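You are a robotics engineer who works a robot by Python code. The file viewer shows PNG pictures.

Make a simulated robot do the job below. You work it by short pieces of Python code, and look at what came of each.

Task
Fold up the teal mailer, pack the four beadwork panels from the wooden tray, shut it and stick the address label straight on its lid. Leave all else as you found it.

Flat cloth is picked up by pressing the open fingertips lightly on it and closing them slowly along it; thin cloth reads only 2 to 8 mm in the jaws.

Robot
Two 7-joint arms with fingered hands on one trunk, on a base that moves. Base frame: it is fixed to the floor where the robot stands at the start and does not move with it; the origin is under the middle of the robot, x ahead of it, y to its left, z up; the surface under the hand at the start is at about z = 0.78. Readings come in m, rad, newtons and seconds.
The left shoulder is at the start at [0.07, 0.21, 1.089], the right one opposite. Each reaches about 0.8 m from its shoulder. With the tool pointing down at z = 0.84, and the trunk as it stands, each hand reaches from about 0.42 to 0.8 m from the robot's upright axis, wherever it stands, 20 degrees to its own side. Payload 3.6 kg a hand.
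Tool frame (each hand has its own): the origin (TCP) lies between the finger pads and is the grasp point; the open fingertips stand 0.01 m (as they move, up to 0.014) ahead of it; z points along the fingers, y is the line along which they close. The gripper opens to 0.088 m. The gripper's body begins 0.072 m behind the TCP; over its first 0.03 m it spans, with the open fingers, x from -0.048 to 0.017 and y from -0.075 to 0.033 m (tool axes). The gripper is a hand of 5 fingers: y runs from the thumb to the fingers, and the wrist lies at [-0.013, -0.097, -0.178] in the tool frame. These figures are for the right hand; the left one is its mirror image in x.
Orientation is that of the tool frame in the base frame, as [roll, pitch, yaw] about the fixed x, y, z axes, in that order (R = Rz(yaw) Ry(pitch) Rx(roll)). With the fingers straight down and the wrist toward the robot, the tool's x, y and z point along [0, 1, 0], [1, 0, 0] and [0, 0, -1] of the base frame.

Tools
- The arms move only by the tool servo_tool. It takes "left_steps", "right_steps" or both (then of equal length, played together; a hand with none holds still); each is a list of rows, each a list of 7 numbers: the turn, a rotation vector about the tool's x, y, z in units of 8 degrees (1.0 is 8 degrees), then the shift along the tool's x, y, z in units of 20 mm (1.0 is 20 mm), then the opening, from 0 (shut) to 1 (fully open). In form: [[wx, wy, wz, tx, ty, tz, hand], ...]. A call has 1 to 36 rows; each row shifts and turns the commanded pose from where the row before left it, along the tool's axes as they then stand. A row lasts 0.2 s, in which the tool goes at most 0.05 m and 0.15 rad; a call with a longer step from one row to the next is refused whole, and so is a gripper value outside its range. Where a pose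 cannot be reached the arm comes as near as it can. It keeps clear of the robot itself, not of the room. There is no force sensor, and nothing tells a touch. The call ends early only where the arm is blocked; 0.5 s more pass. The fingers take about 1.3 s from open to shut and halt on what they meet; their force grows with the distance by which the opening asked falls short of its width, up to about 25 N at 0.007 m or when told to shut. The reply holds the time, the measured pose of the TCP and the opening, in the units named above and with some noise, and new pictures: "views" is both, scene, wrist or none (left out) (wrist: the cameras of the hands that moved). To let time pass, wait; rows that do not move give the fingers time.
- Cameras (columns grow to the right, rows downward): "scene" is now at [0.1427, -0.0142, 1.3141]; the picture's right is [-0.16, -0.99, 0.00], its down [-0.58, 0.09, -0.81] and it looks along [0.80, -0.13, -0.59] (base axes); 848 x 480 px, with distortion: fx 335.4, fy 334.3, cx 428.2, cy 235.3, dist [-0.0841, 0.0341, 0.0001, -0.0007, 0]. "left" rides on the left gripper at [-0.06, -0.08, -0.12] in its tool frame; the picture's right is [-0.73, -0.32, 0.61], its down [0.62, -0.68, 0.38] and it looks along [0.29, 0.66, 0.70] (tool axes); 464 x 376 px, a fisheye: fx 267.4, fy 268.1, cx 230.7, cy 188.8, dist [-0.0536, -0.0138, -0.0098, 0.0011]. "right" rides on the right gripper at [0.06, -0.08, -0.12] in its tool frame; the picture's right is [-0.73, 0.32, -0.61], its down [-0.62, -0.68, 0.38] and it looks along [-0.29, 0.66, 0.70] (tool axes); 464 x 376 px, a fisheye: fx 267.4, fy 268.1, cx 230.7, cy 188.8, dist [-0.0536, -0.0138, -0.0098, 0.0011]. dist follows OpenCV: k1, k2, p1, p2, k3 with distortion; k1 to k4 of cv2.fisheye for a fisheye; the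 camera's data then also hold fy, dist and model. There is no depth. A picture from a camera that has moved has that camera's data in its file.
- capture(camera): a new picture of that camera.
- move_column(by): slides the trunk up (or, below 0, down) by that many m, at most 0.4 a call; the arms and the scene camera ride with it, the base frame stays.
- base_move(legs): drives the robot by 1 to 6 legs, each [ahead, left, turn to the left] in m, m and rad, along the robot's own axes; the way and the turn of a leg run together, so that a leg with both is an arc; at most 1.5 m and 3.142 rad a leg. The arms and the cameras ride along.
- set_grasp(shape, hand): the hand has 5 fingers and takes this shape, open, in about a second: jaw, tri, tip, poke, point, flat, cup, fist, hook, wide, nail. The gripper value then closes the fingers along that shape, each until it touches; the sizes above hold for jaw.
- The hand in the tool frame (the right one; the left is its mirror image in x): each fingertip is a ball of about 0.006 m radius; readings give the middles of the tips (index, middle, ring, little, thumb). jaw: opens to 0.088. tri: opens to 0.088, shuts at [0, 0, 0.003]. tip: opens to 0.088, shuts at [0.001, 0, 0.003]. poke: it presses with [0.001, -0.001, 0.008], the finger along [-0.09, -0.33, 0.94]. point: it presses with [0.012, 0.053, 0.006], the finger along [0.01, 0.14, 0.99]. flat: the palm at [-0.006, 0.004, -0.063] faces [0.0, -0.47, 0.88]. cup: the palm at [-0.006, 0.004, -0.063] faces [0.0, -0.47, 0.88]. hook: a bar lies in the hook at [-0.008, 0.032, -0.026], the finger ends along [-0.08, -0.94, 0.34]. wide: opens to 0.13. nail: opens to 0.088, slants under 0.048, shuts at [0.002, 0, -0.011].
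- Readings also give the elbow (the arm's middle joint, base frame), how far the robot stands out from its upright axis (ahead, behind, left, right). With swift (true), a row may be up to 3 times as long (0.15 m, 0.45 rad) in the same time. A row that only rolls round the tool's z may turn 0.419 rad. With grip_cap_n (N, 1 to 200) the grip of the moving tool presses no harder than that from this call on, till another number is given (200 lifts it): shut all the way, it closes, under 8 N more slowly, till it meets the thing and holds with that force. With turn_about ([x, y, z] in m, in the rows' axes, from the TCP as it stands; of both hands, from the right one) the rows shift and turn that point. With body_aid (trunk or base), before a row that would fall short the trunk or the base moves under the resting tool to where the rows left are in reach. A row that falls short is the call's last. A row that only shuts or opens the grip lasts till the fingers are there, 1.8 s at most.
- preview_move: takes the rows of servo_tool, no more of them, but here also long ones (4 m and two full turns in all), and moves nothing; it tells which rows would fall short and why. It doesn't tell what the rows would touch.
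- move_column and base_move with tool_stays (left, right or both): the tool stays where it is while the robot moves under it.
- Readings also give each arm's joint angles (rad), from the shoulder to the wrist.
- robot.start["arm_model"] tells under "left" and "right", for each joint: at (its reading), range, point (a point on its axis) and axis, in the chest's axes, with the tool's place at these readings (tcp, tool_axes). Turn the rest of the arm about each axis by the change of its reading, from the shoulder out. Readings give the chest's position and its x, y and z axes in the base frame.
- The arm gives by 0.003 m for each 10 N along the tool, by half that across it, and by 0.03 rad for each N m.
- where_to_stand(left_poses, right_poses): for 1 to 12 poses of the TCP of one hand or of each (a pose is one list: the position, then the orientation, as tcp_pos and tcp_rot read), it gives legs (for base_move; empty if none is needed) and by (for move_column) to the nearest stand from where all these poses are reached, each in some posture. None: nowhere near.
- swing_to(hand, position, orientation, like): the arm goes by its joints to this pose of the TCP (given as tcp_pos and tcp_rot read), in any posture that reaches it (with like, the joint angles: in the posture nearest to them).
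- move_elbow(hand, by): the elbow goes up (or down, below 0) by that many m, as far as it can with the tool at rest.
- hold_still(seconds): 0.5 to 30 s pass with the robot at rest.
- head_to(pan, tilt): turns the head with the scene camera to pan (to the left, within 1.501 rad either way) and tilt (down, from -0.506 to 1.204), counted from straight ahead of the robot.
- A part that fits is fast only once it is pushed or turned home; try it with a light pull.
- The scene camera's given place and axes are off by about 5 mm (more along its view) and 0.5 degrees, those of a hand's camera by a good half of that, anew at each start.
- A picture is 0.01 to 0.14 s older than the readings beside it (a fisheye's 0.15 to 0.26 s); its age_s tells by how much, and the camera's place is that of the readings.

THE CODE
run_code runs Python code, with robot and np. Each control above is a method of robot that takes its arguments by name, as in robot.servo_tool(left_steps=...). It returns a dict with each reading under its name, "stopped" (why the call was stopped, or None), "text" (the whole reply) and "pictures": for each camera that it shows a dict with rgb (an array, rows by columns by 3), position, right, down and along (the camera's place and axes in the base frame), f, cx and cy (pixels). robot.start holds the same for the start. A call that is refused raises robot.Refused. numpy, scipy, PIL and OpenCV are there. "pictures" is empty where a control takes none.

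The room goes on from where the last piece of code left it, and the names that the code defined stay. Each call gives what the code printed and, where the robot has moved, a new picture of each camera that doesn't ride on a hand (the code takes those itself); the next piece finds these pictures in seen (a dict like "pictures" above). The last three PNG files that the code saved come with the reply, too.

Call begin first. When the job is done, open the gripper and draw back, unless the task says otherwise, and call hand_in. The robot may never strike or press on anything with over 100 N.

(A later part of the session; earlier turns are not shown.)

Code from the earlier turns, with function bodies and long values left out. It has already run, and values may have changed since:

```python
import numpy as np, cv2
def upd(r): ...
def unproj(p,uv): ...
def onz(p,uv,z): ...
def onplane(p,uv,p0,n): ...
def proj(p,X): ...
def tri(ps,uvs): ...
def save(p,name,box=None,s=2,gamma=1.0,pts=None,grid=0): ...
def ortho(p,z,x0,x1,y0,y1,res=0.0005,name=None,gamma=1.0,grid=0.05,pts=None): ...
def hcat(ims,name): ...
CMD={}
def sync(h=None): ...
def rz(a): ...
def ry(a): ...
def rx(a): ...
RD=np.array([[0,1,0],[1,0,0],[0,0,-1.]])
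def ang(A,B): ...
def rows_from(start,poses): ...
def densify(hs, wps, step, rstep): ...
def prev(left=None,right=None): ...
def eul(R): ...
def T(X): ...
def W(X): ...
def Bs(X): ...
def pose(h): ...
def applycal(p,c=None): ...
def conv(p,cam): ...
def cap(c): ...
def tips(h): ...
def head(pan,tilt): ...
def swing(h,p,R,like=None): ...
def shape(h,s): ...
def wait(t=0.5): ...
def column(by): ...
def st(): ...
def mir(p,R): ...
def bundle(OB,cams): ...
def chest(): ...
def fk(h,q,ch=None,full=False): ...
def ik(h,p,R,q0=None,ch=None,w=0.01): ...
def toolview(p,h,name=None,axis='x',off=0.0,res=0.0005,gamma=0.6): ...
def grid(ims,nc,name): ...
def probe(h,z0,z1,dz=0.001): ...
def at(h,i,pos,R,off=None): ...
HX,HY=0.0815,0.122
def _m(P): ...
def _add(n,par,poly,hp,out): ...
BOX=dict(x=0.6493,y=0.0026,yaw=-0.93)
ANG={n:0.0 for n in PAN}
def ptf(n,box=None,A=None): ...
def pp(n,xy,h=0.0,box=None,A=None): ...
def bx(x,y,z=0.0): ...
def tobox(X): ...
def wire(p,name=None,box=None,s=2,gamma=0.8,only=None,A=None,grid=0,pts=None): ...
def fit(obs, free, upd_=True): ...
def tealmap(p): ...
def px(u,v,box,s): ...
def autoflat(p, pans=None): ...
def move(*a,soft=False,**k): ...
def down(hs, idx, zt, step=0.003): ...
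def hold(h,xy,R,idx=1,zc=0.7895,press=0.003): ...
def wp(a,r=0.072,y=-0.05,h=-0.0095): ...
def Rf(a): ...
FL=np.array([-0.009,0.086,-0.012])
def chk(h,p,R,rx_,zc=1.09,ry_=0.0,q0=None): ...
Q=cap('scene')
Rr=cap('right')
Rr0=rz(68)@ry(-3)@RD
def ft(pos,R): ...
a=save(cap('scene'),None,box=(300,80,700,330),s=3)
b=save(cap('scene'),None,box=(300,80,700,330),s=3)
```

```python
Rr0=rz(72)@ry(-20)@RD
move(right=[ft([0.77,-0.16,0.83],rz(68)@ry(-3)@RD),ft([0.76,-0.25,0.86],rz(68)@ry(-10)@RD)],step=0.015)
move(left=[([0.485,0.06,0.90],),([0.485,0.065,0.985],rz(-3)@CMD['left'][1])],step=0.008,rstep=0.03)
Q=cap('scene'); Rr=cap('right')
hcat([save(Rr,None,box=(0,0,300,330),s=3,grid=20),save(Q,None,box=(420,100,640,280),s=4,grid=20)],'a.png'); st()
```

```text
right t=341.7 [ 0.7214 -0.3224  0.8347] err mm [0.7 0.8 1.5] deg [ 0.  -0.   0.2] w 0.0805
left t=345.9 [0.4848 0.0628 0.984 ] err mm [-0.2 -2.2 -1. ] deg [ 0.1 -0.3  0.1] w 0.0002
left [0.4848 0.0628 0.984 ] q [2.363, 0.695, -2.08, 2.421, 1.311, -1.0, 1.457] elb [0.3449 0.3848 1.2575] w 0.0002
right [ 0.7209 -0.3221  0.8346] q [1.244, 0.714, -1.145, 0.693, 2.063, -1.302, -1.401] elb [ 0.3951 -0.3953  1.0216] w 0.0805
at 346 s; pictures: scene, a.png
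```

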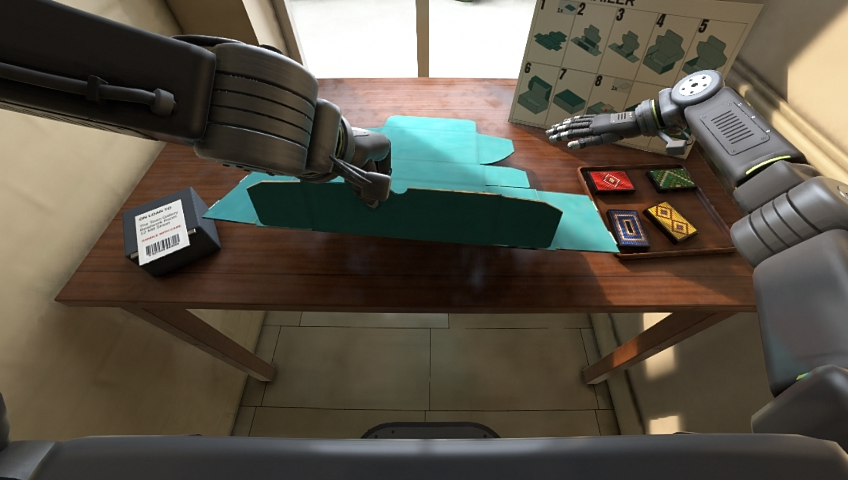

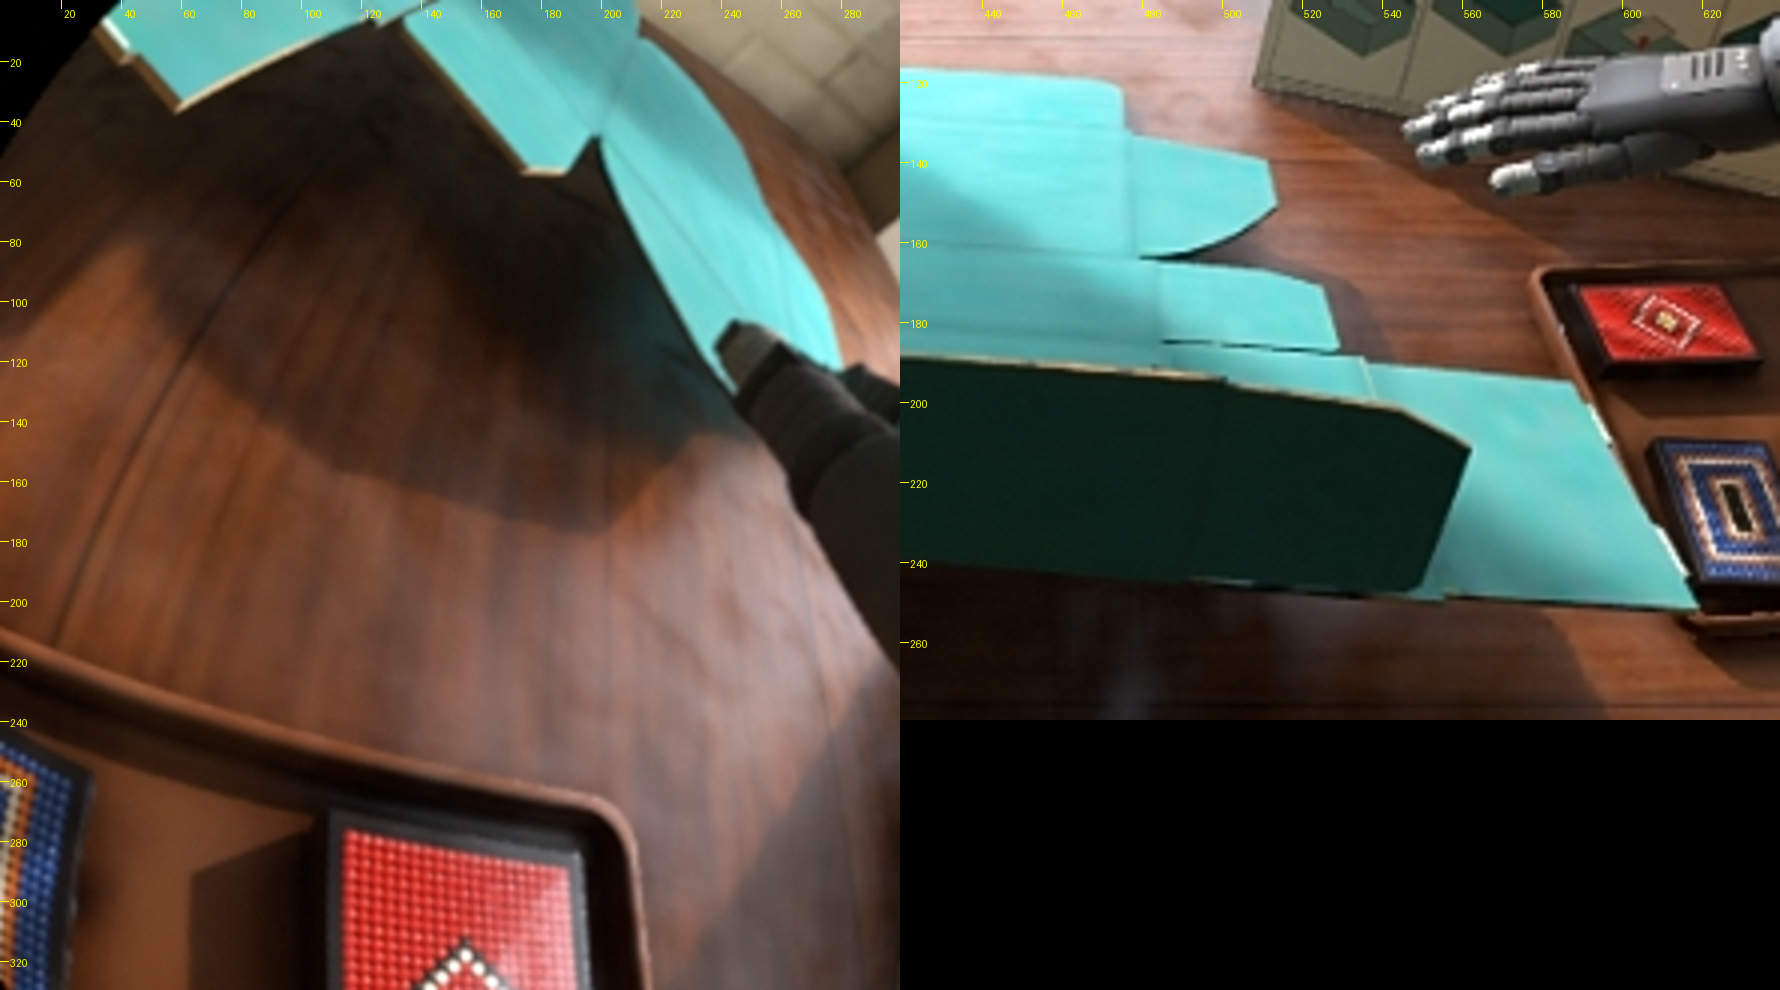

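```python
for n,a,b in [('notch',(1141-900,258),(597,137)),('ear',(1323-900,286),(525,172)),('side',(1572-900,381),(178,108))]:
    print(n,*tri([Q,Rr],[px(*a,(420,100),4),px(*b,(0,0),3)]))
print(onz(Q,[px(1277-900,206,(420,100),4)],0.825))
Rr0=rz(74)@ry(-16)@RD
move(right=[ft([0.745,-0.225,0.82],Rr0),ft([0.745,-0.21,0.792],Rr0),ft([0.757,-0.14,0.792],Rr0)],step=0.01)
a=save(cap('scene'),None,box=(300,80,700,330),s=3)
Rr0=rz(74)@ry(-20)@RD
move(right=[ft([0.766,-0.10,0.797],Rr0),ft([0.768,-0.085,0.812],Rr0)],step=0.006)
b=save(cap('scene'),None,box=(300,80,700,330),s=3); grid([a,b],1,'a.png'); save(cap('right'),'b.png')
```

```text
notch [ 0.6916 -0.1035  0.8431] [0.00037560908216172203, 0.0003756090821617869]
ear [ 0.6645 -0.1859  0.8502] [0.00011510941695368046, 0.00011510941695338715]
side [ 0.5877 -0.2754  0.8705] [0.0006358841841748307, 0.0006358841841747583]
[[ 0.7499 -0.1827  0.825 ]]
right t=350.5 [ 0.7268 -0.2134  0.7574] err mm [0.4 0.4 0.6] deg [-0.2 -0.2  0.1] w 0.0805
right t=353.4 [ 0.7375 -0.1557  0.7716] err mm [-0.7  0.6  0.3] deg [-0.2 -0.1  0.4] w 0.0805
at 353 s; pictures: scene, a.png, b.png
```

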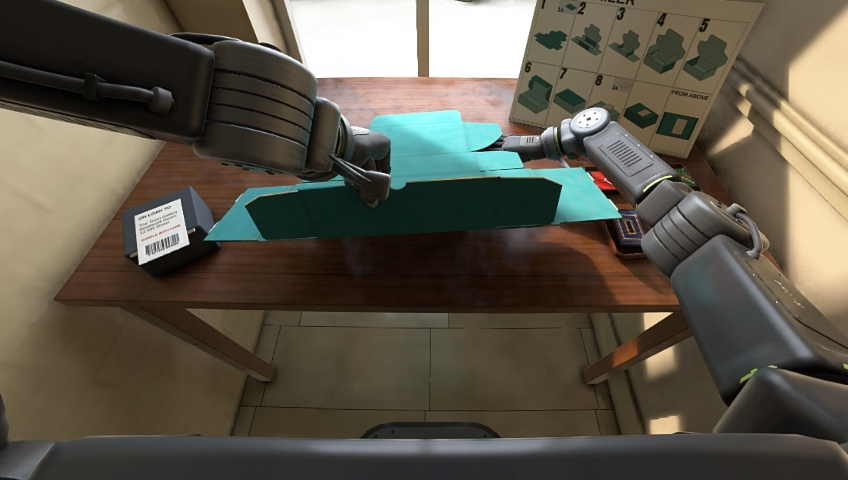

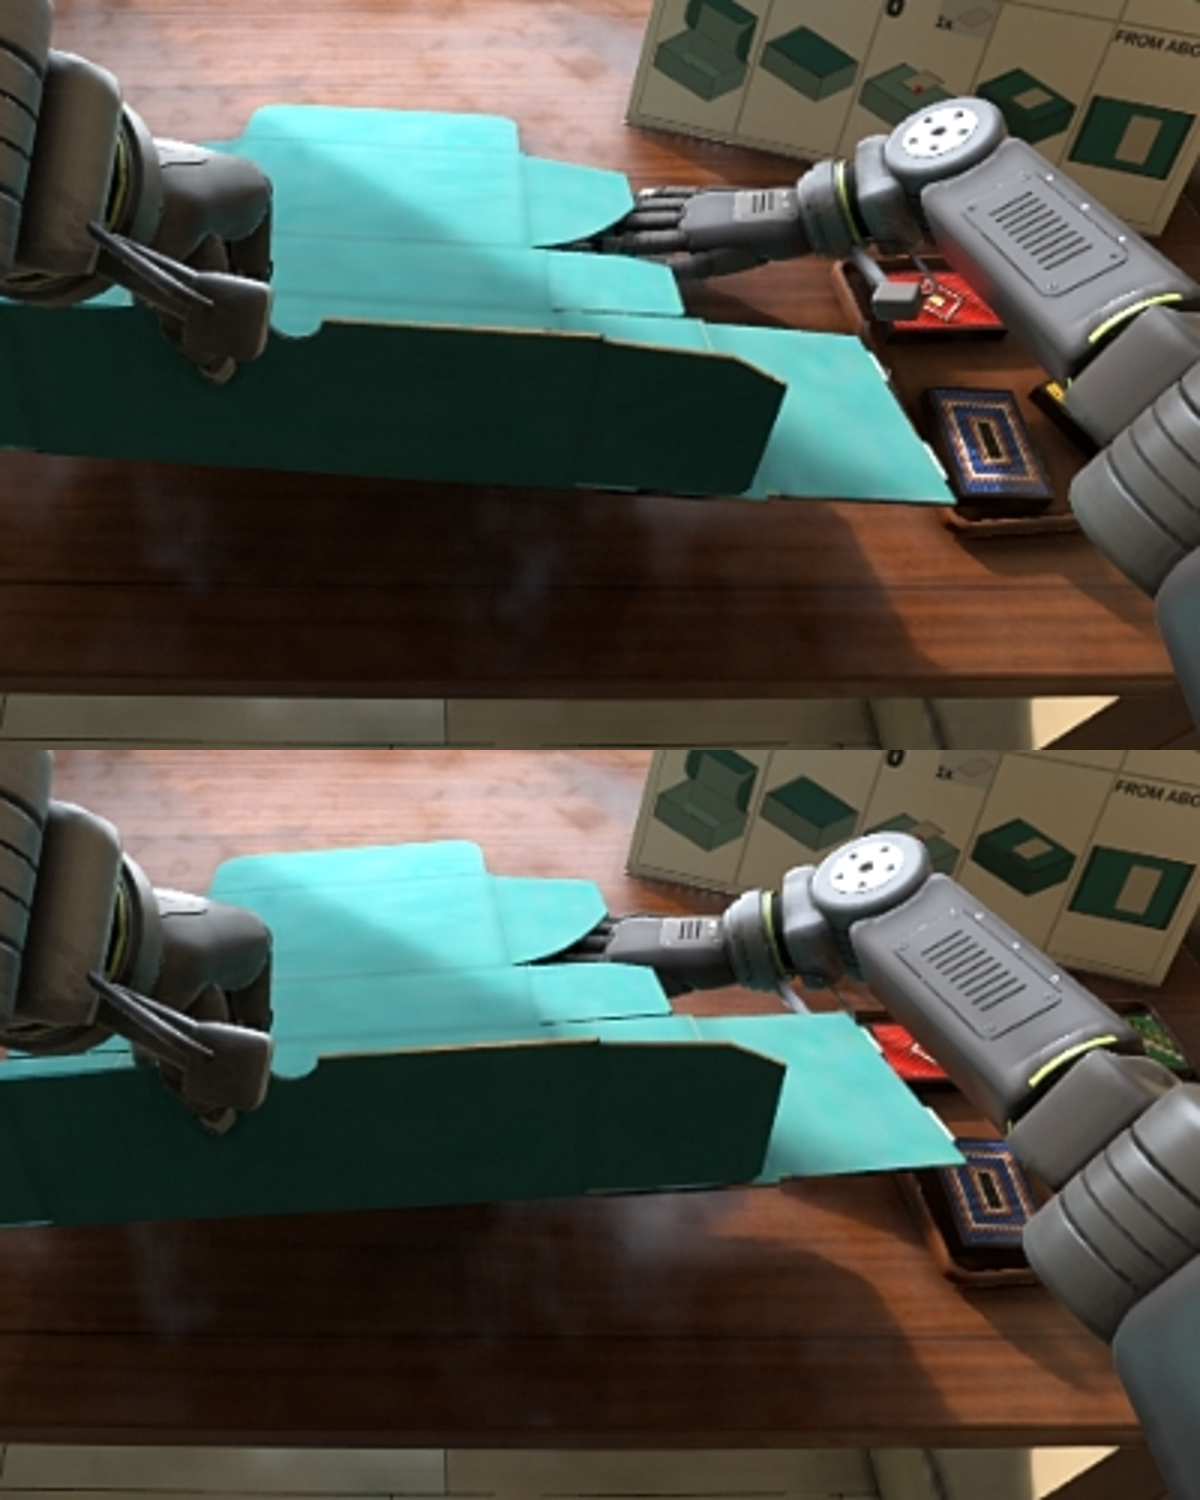

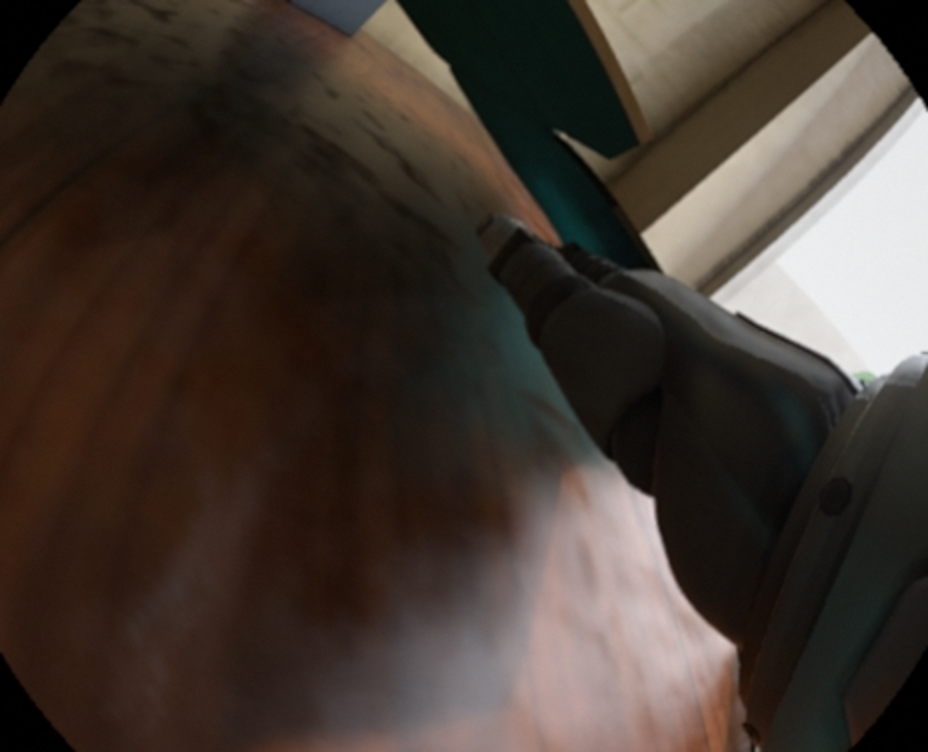

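```python
Rr0=rz(75)@ry(-20)@RD
move(left=[([0.470,0.055,0.93],rz(-4)@CMD['left'][1])],right=[ft([0.776,-0.08,0.812],Rr0)],step=0.006)
a=save(cap('scene'),None,box=(220,80,700,330),s=2.6)
move(left=[([0.465,0.05,0.88],)],step=0.006)
b=save(cap('scene'),None,box=(220,80,700,330),s=2.6); grid([a,b],1,'a.png'); st()
```

```text
left t=355.8 [0.469  0.0547 0.9274] err mm [-1.  -0.3 -2.6] deg [-0.1 -0.1  0.2] w 0.0002
right t=355.8 [ 0.7482 -0.1517  0.771 ] err mm [ 0.8  0.  -0.3] deg [-0.1 -0.2 -0.2] w 0.0805
left t=358.3 [0.4652 0.0506 0.8787] err mm [ 0.2  0.6 -1.3] deg [-0.1 -0.1  0.2] w 0.0002
left [0.4652 0.0506 0.8787] q [2.059, 0.595, -2.189, 2.492, 0.817, -1.037, 1.731] elb [0.4044 0.355  1.2011] w 0.0002
right [ 0.7484 -0.1522  0.7709] q [1.161, 0.339, -1.098, 0.449, 2.143, -1.183, -1.58] elb [ 0.4337 -0.2926  0.9784] w 0.0805
at 358 s; pictures: scene, a.png
```

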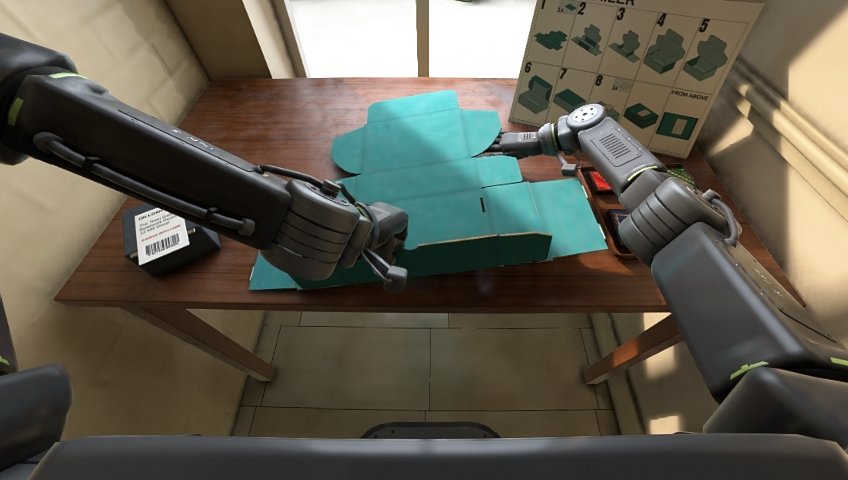

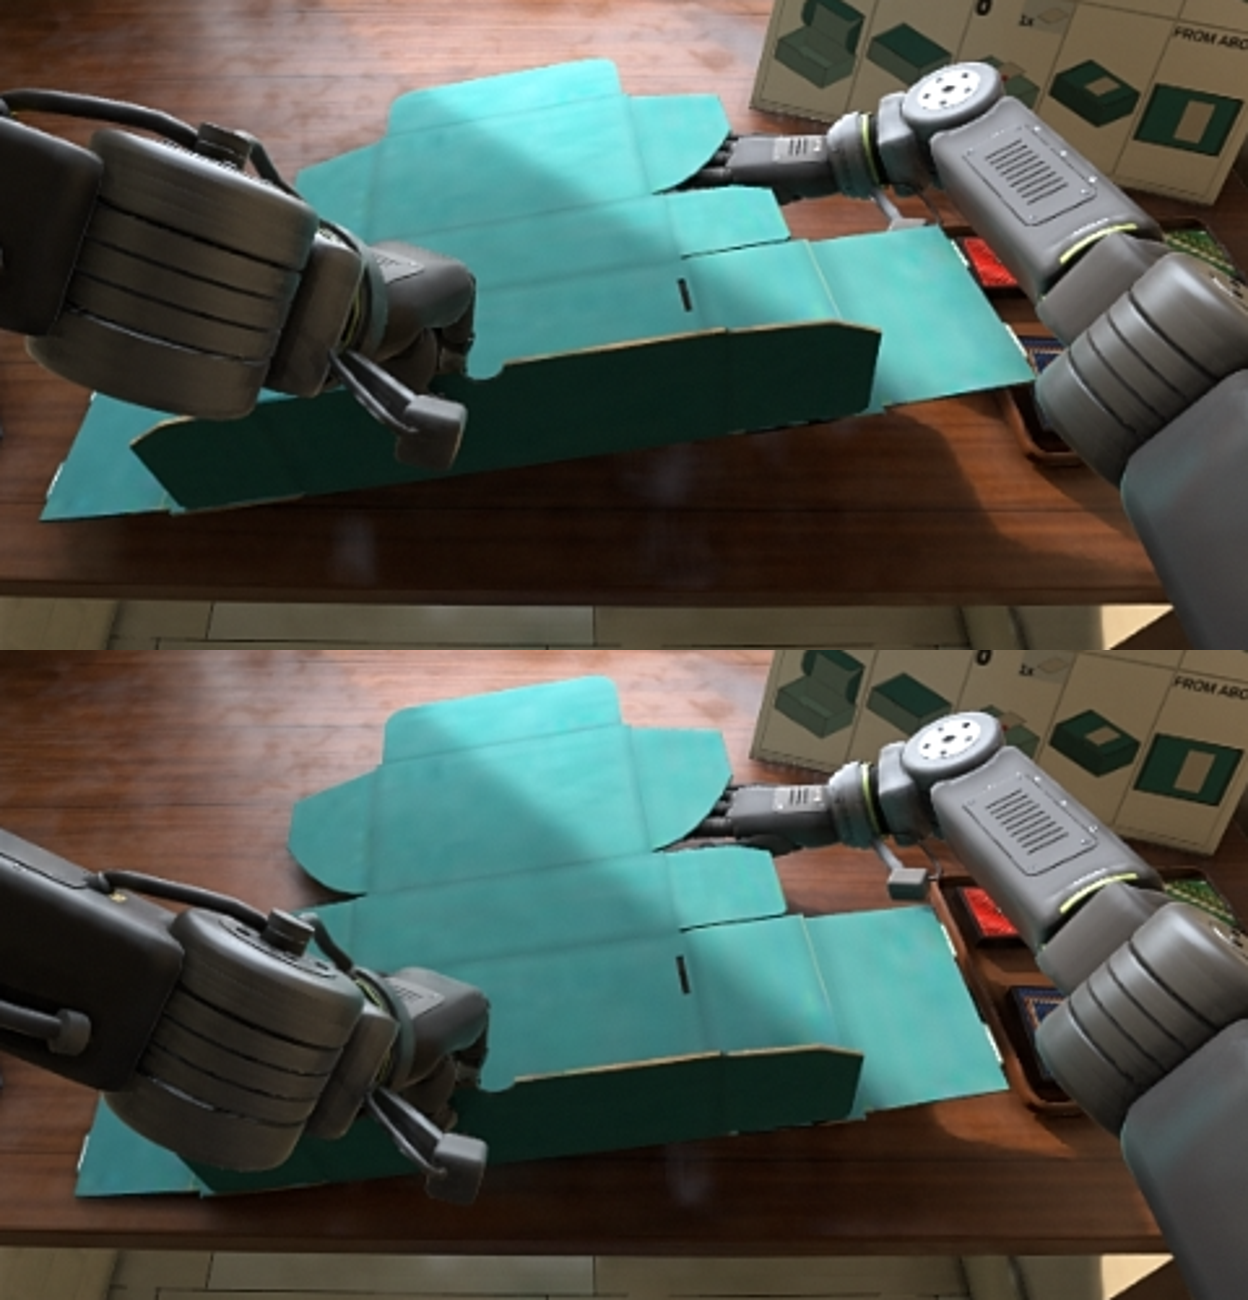

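```python
move(left=[([0.465,0.045,0.851],rz(-3)@CMD['left'][1])],right=[ft([0.776,-0.075,0.80],Rr0)],step=0.005)
move(left=[(None,None,0.35)])
move(left=[([0.465,0.05,0.93],),([0.52,0.2,0.97],rz(-50)@RD)],step=0.02)
Q=cap('scene'); save(Q,'a.png',box=(220,80,700,330),s=4,grid=20); st()
```

```text
left t=360.0 [0.4658 0.0449 0.8487] err mm [ 0.8 -0.1 -2.3] deg [-0.1 -0.2  0.2] w 0.0002
right t=360.0 [ 0.7475 -0.1478  0.7612] err mm [ 0.  -1.   1.9] deg [-0.  -0.  -0.2] w 0.0805
left t=361.7 [0.4653 0.0451 0.8489] err mm [ 0.3  0.1 -2.1] deg [-0.1 -0.1  0.2] w 0.0312
left t=365.7 [0.5204 0.1981 0.9677] err mm [ 0.4 -1.9 -2.3] deg [-0.2 -0.2  0.1] w 0.0312
left [0.5204 0.1981 0.9677] q [2.257, 1.258, -2.133, 2.21, 1.766, -0.881, 0.03] elb [0.2614 0.4911 1.1509] w 0.0312
right [ 0.749  -0.1464  0.7605] q [1.171, 0.276, -1.124, 0.325, 2.183, -1.197, -1.651] elb [ 0.4402 -0.2755  0.9843] w 0.0805
at 366 s; pictures: scene, a.png
```

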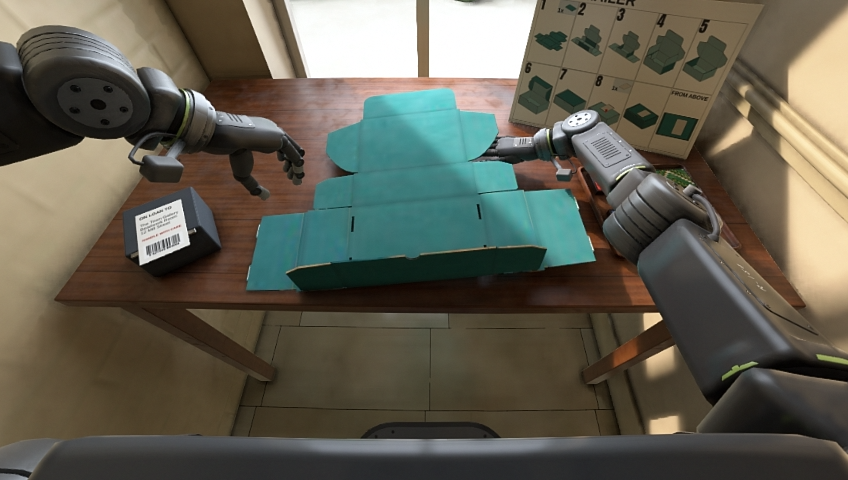

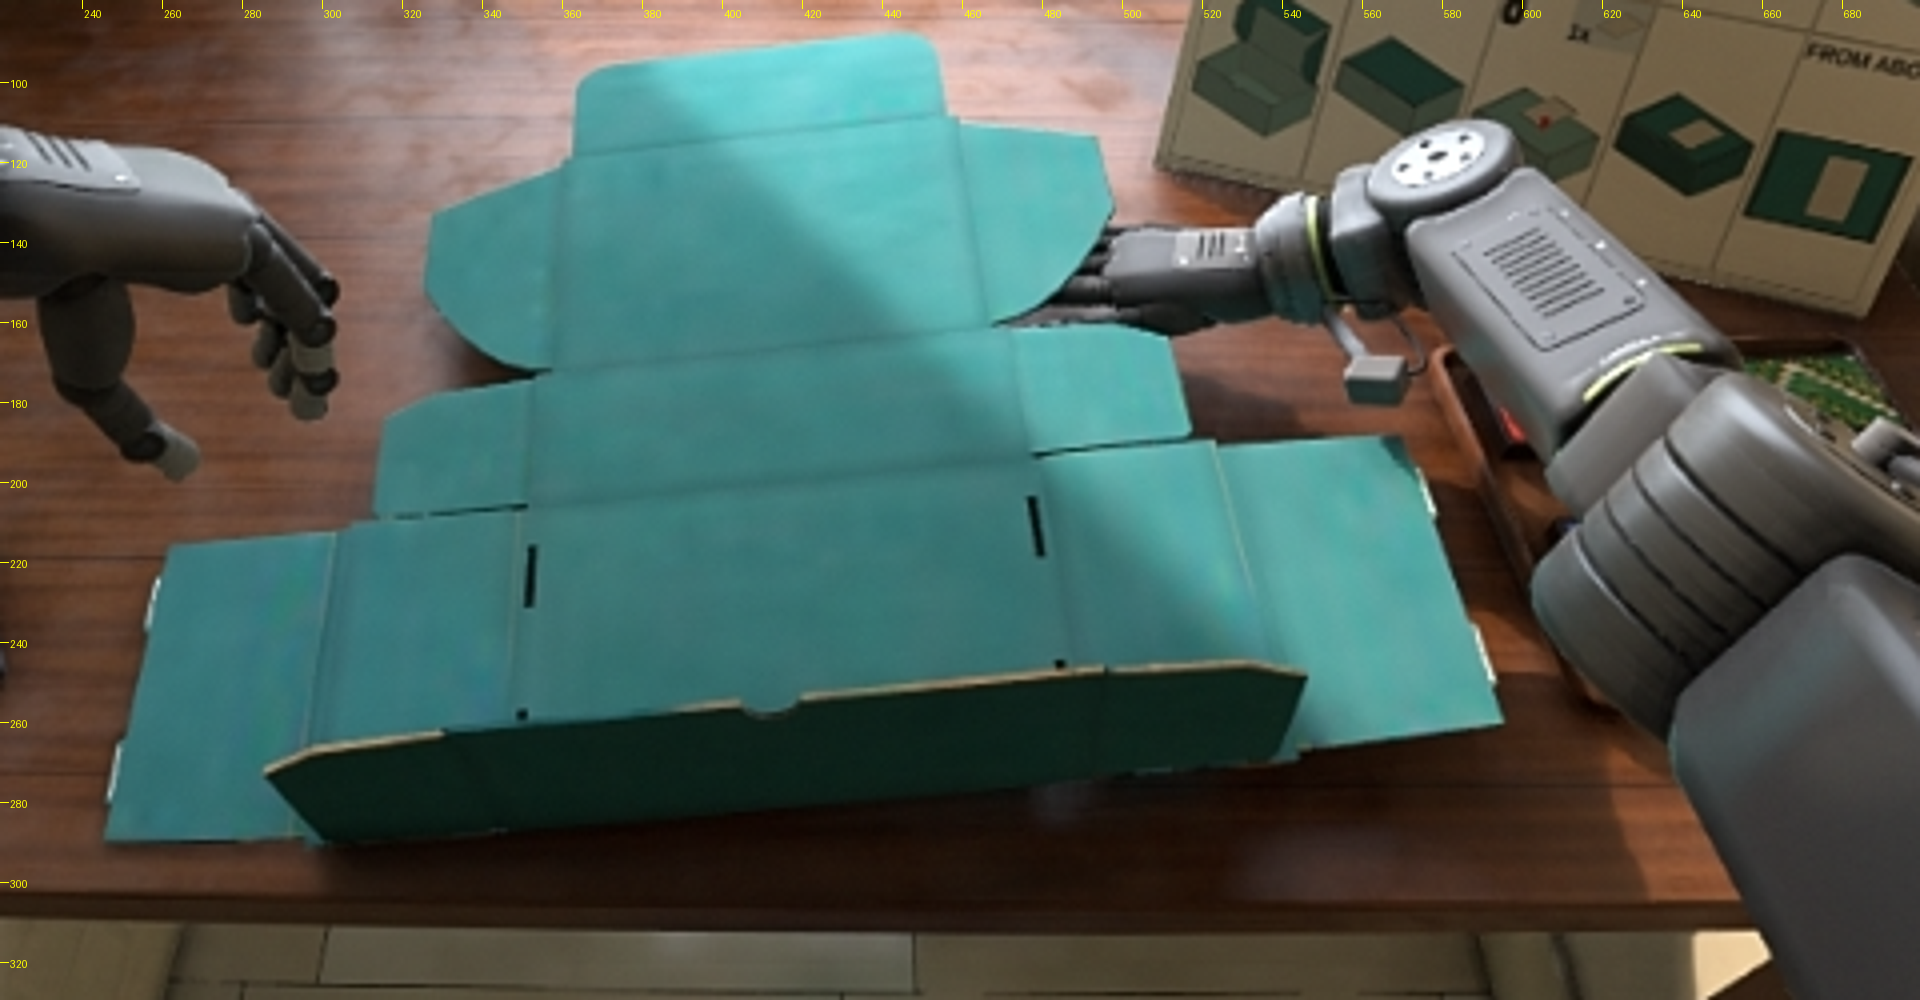

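```python
Rh=rz(-72)@RD
move(left=[([0.54,0.06,0.92],Rh),([0.54,0.055,0.83],)],step=0.02)
move(left=[([0.54,0.055,0.797],)],step=0.005)
zmin=tips('left')[:,2].min(); move(left=[(CMD['left'][0]+[0,0,0.7895-0.005-zmin],)],step=0.003); print(tips('left')[:,2])
Q=cap('scene'); BOX.update(x=0.547,y=0.02,yaw=3.5); autoflat(Q,['iL','iR']); ANG.update(B=12,F=90)
wire(Q,'a.png',box=(220,80,700,330),s=4,grid=20); st()
```

```text
left t=368.9 [0.5413 0.0538 0.8259] err mm [ 1.3 -1.2 -4.1] deg [-0.   0.2  0. ] w 0.0312
left t=370.9 [0.5417 0.0541 0.796 ] err mm [ 1.7 -0.9 -1. ] deg [-0.1 -0.   0.3] w 0.0317
left t=372.1 [0.5411 0.0517 0.7922] err mm [ 1.1 -3.3  3.4] deg [-0.2 -0.1  0.4] w 0.0324
[0.7889 0.7891 0.7925 0.8029 0.79  ]
{'x': 0.548664461242217, 'y': 0.021740566382935485, 'yaw': 3.6167177604282266} 33 1.0394229825656998
left [0.5411 0.0517 0.7922] q [1.719, 0.693, -2.154, 1.944, 1.506, -0.424, -0.016] elb [0.4131 0.3817 1.1105] w 0.0324
right [ 0.7468 -0.1473  0.7589] q [1.171, 0.264, -1.11, 0.302, 2.173, -1.204, -1.663] elb [ 0.4389 -0.2714  0.9841] w 0.0
at 372 s; pictures: scene, a.png
```

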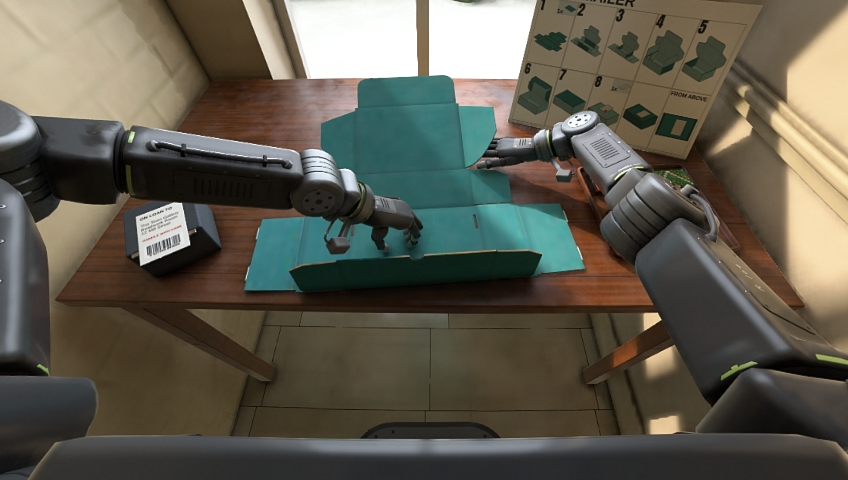

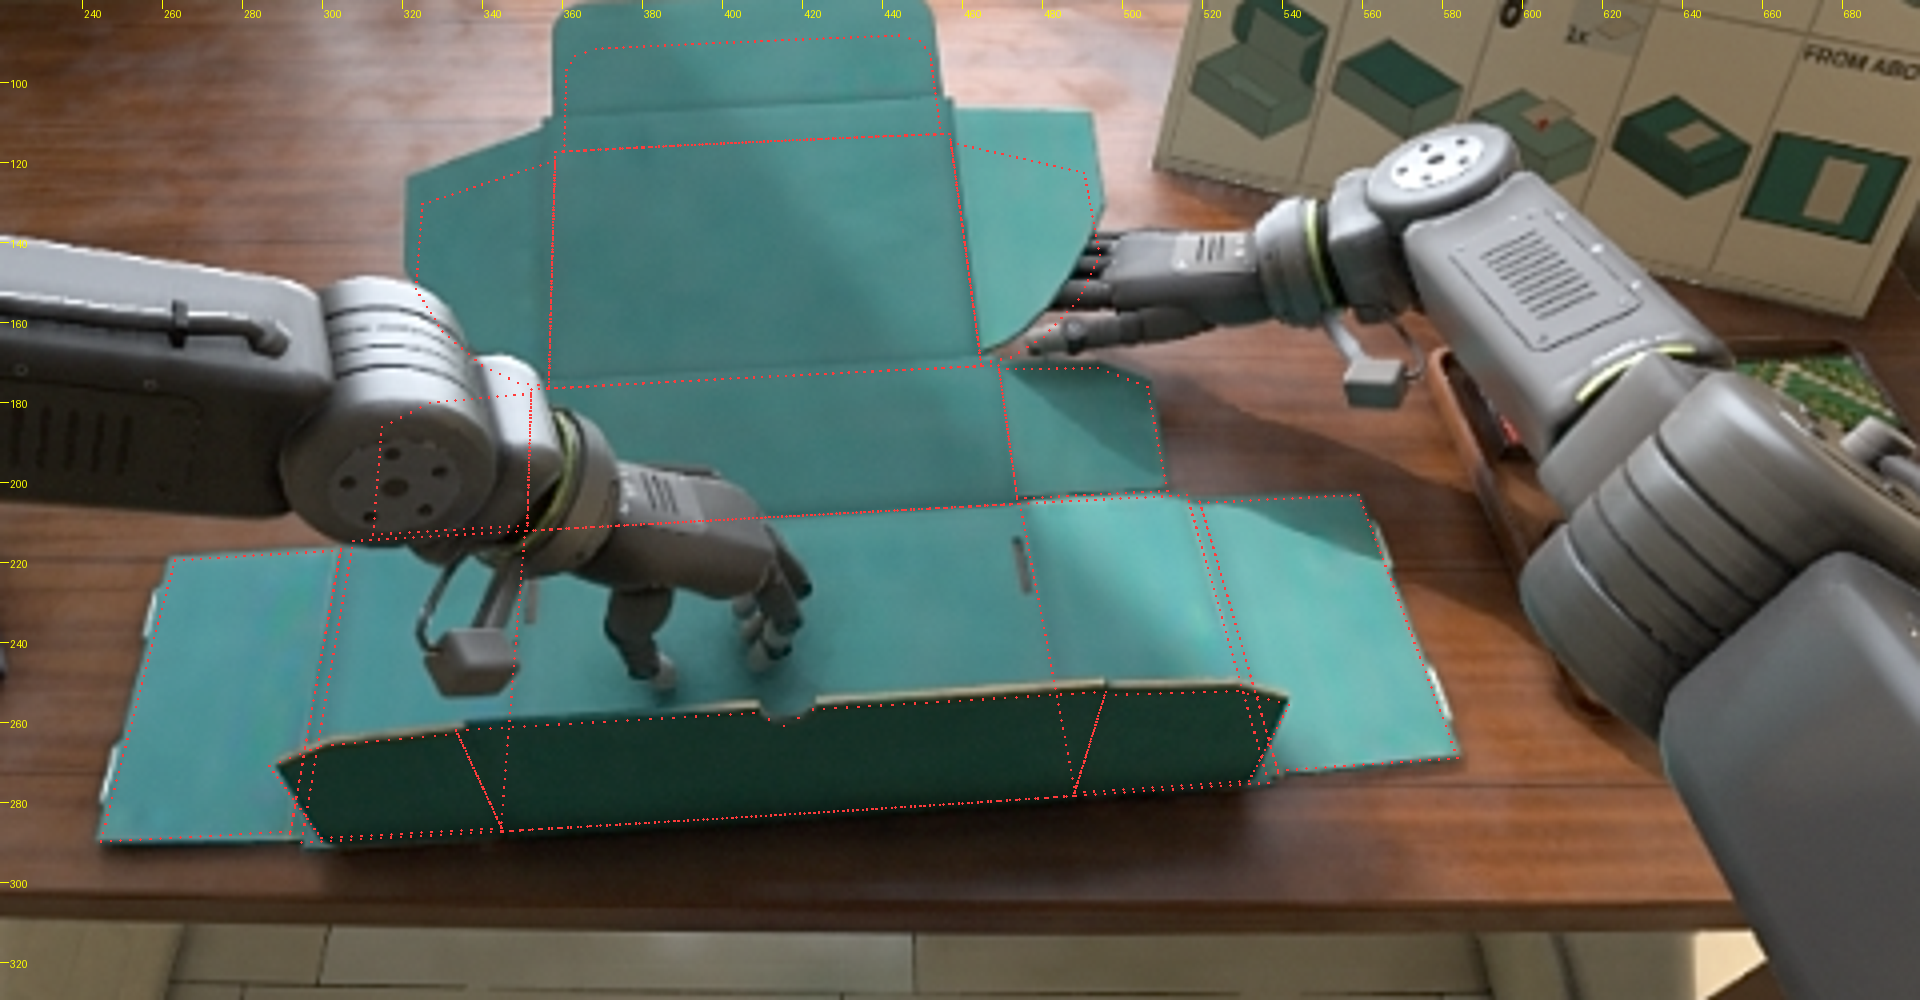

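```python
TF=np.array([[0.0097,0.080,-0.0195],[-0.0087,0.087,-0.0135],[-0.0272,0.078,-0.016],[-0.046,0.06,-0.027],[0.038,0.045,-0.039]])
def pinpose(a,dl,r,ymid,yaw,pitch=-20):
    # flat hand pushing the outside of back wall / lid; r measured from the base crease
    R=rz(BOX['yaw']+yaw)@ry(pitch)@RD; A={'B':a,'lid':dl}; n='lid' if r>0.082 else 'B'
    Rp,t=ptf(n,None,A); N=Rp[:,2]; U=Rp[:,0]; Y=Rp[:,1]
    C=pp(n,(HX+r,0),-0.009,A=A); V=TF@R.T; w=np.exp((V@N-(V@N).max())/0.008); w/=w.sum()
    c=N*(V@N).max()+U*(w@(V@U))+Y*(V[1]@Y)
    return (C+Y*ymid-c,R)
path=[(20,8,0.14,-0.105,73),(27,10,0.135,-0.095,75),(35,12,0.13,-0.085,77),(43,13,0.125,-0.075,80),(51,13,0.125,-0.07,82),(60,13,0.125,-0.07,83)]
wps=[pinpose(*p) for p in path]
for p,R in wps: print(p,p+R@FL)
prev(right=wps)
```

```text
[ 0.799  -0.139   0.7771] [ 0.8255 -0.0665  0.8178]
[ 0.7894 -0.1306  0.7922] [ 0.8133 -0.0572  0.8329]
[ 0.7764 -0.1224  0.8066] [ 0.7977 -0.0482  0.8473]
[ 0.7629 -0.1145  0.8173] [ 0.7804 -0.0392  0.8579]
[ 0.751  -0.1109  0.8292] [ 0.7658 -0.0351  0.8699]
[ 0.7353 -0.1123  0.8404] [ 0.7488 -0.0362  0.8811]
right hand would fall short: row 1, 2, 3, 4, 5 (row 1: the arm is stretched; short by 0.054 m and 0.035 rad; another posture of the arm reaches the last pose; with body_aid the robot looks for a place from which the rows are in reach)
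right fingertips at the last pose, as now bent (base frame): [[0.708, -0.329, 0.893], [0.729, -0.326, 0.888], [0.743, -0.34, 0.888], [0.755, -0.365, 0.893], [0.674, -0.356, 0.895]]
at 373 s; pictures: scene
```

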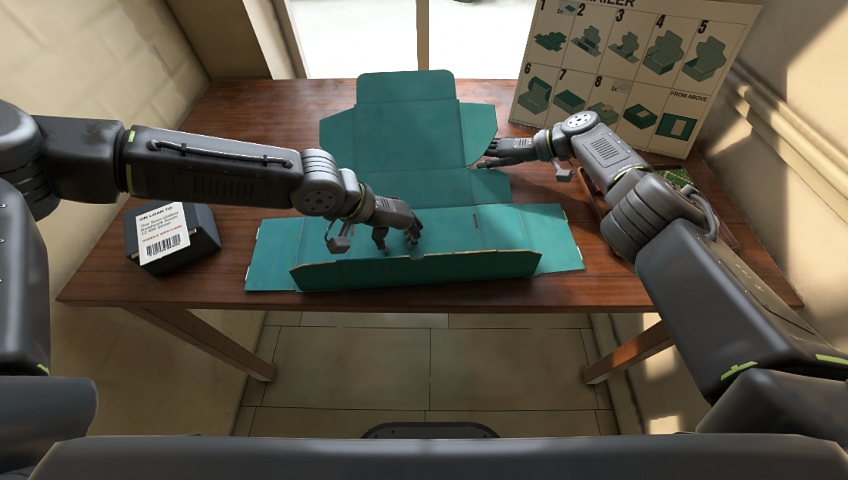

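```python
path=[(22,6,0.086,-0.10,71),(29,8,0.093,-0.09,73),(36,9,0.10,-0.08,75),(44,11,0.11,-0.072,77),(52,12,0.115,-0.068,80),(60,13,0.12,-0.068,82)]
wps=[pinpose(*p) for p in path]
for p,R in wps: print(p,p+R@FL)
r=prev(right=wps)
if 'short' not in r['text']:
    move(right=wps,step=0.006,rstep=0.05); print(pose('left')[0]); ANG.update(B=60,lid=13)
    Q=cap('scene'); hcat([wire(Q,None,box=(220,0,700,330),s=2.3),wire(cap('right'),None,s=1.8)],'a.png')
```

```text
[ 0.7487 -0.1361  0.7545] [ 0.7777 -0.0645  0.7952]
[ 0.7529 -0.1269  0.7695] [ 0.7794 -0.0544  0.8102]
[ 0.7536 -0.1179  0.7851] [ 0.7776 -0.0444  0.8258]
[ 0.7517 -0.1109  0.8055] [ 0.7731 -0.0367  0.8462]
[ 0.7441 -0.1086  0.8212] [ 0.7616 -0.0334  0.8618]
[ 0.7331 -0.1101  0.8356] [ 0.748  -0.0343  0.8763]
right hand would fall short: row 2 (row 2: the arm is stretched; short by 0.009 m and 0.017 rad; another posture of the arm reaches the last pose; with body_aid the robot looks for a place from which the rows are in reach)
right fingertips at the last pose, as now bent (base frame): [[0.708, -0.327, 0.889], [0.729, -0.324, 0.883], [0.743, -0.338, 0.883], [0.754, -0.363, 0.888], [0.673, -0.353, 0.89]]
at 373 s; pictures: scene
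```

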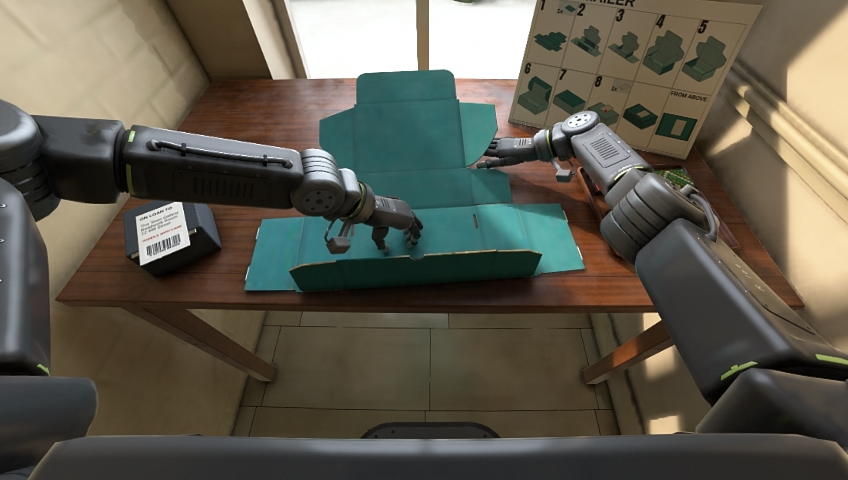

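```python
Rp_=lambda y: rz(y)@ry(-20)@RD
wps=[ft([0.772,-0.07,0.812],Rp_(75)),ft([0.768,-0.055,0.83],Rp_(77)),ft([0.763,-0.04,0.85],Rp_(80)),pinpose(54,12,0.115,-0.068,79),pinpose(61,13,0.12,-0.068,82)]
move(right=wps,step=0.006,rstep=0.05); print(pose('left')[0]); ANG.update(B=61,lid=13)
Q=cap('scene'); hcat([wire(Q,None,box=(220,0,700,330),s=2.3),wire(cap('right'),None,s=1.8)],'a.png')
```

```text
right t=376.7 [ 0.7293 -0.1083  0.8355] err mm [-2.   1.8 -1.2] deg [-0.2 -0.3 -0.2] w 0.0809
[0.5413 0.0527 0.7944]
at 377 s; pictures: scene, a.png
```

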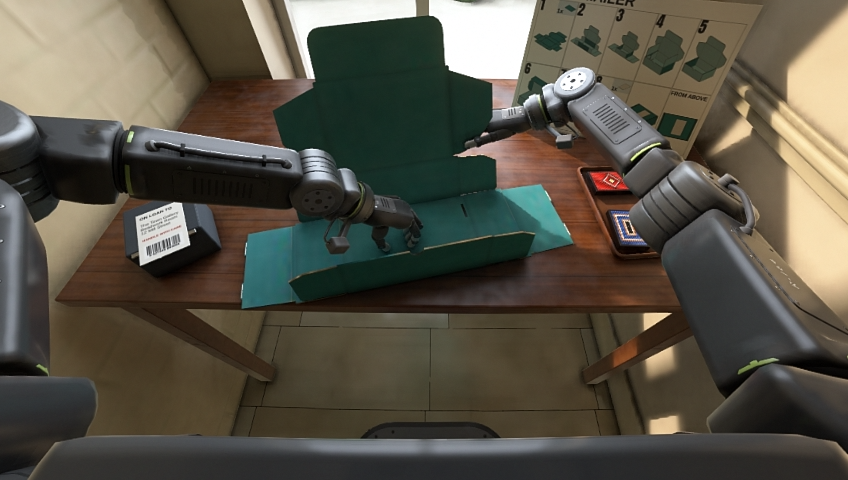

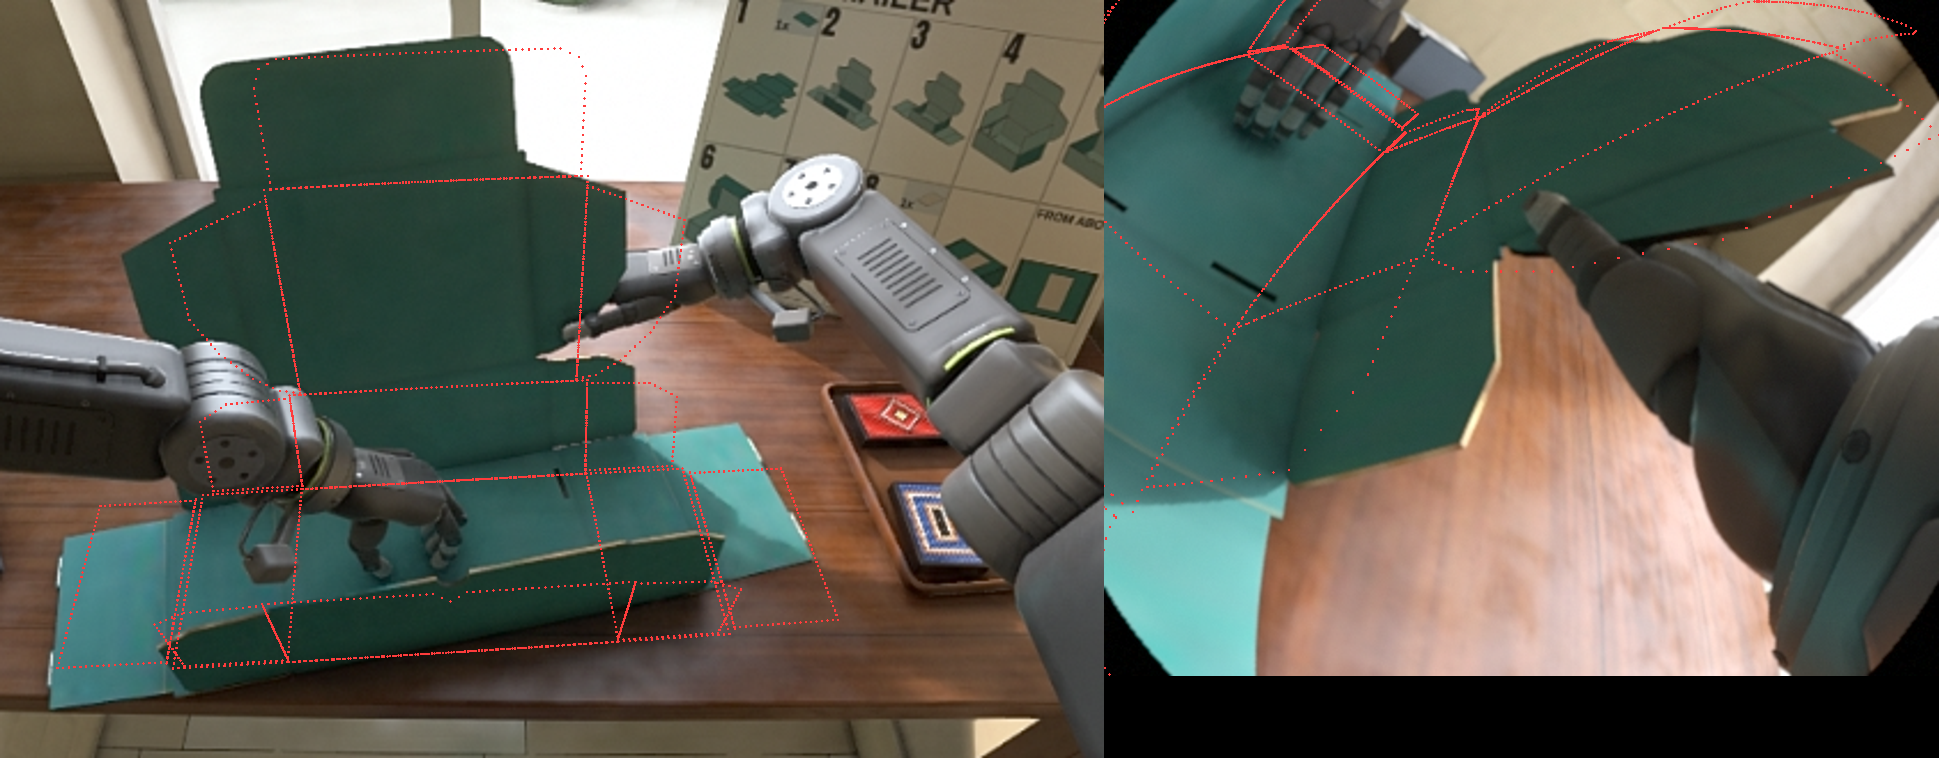

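```python
move(right=[(CMD['right'][0]+[0,-0.01,0],)],left=[(CMD['left'][0]+[0,0,-0.003],)],step=0.003); print(tips('left')[:,2])
Q=cap('scene'); Rr=cap('right'); BOX.update(yaw=11); autoflat(Q,['iL','iR'])
hcat([wire(Q,None,box=(220,0,700,330),s=2.3,grid=20),wire(Rr,None,s=1.8)],'a.png')
```

```text
left t=378.1 [0.5407 0.0513 0.7928] err mm [ 0.7 -3.7  7. ] deg [-1.  -0.5  0.1] w 0.0288
right t=378.1 [ 0.732  -0.1192  0.8373] err mm [0.7 1.  0.6] deg [-0.2 -0.3 -0.2] w 0.0809
[0.7906 0.7901 0.7935 0.8039 0.7915]
{'x': 0.5565893705392874, 'y': 0.03329303222414869, 'yaw': 11.854678161613851} 35 0.6327600439435953
at 378 s; pictures: scene, a.png
```

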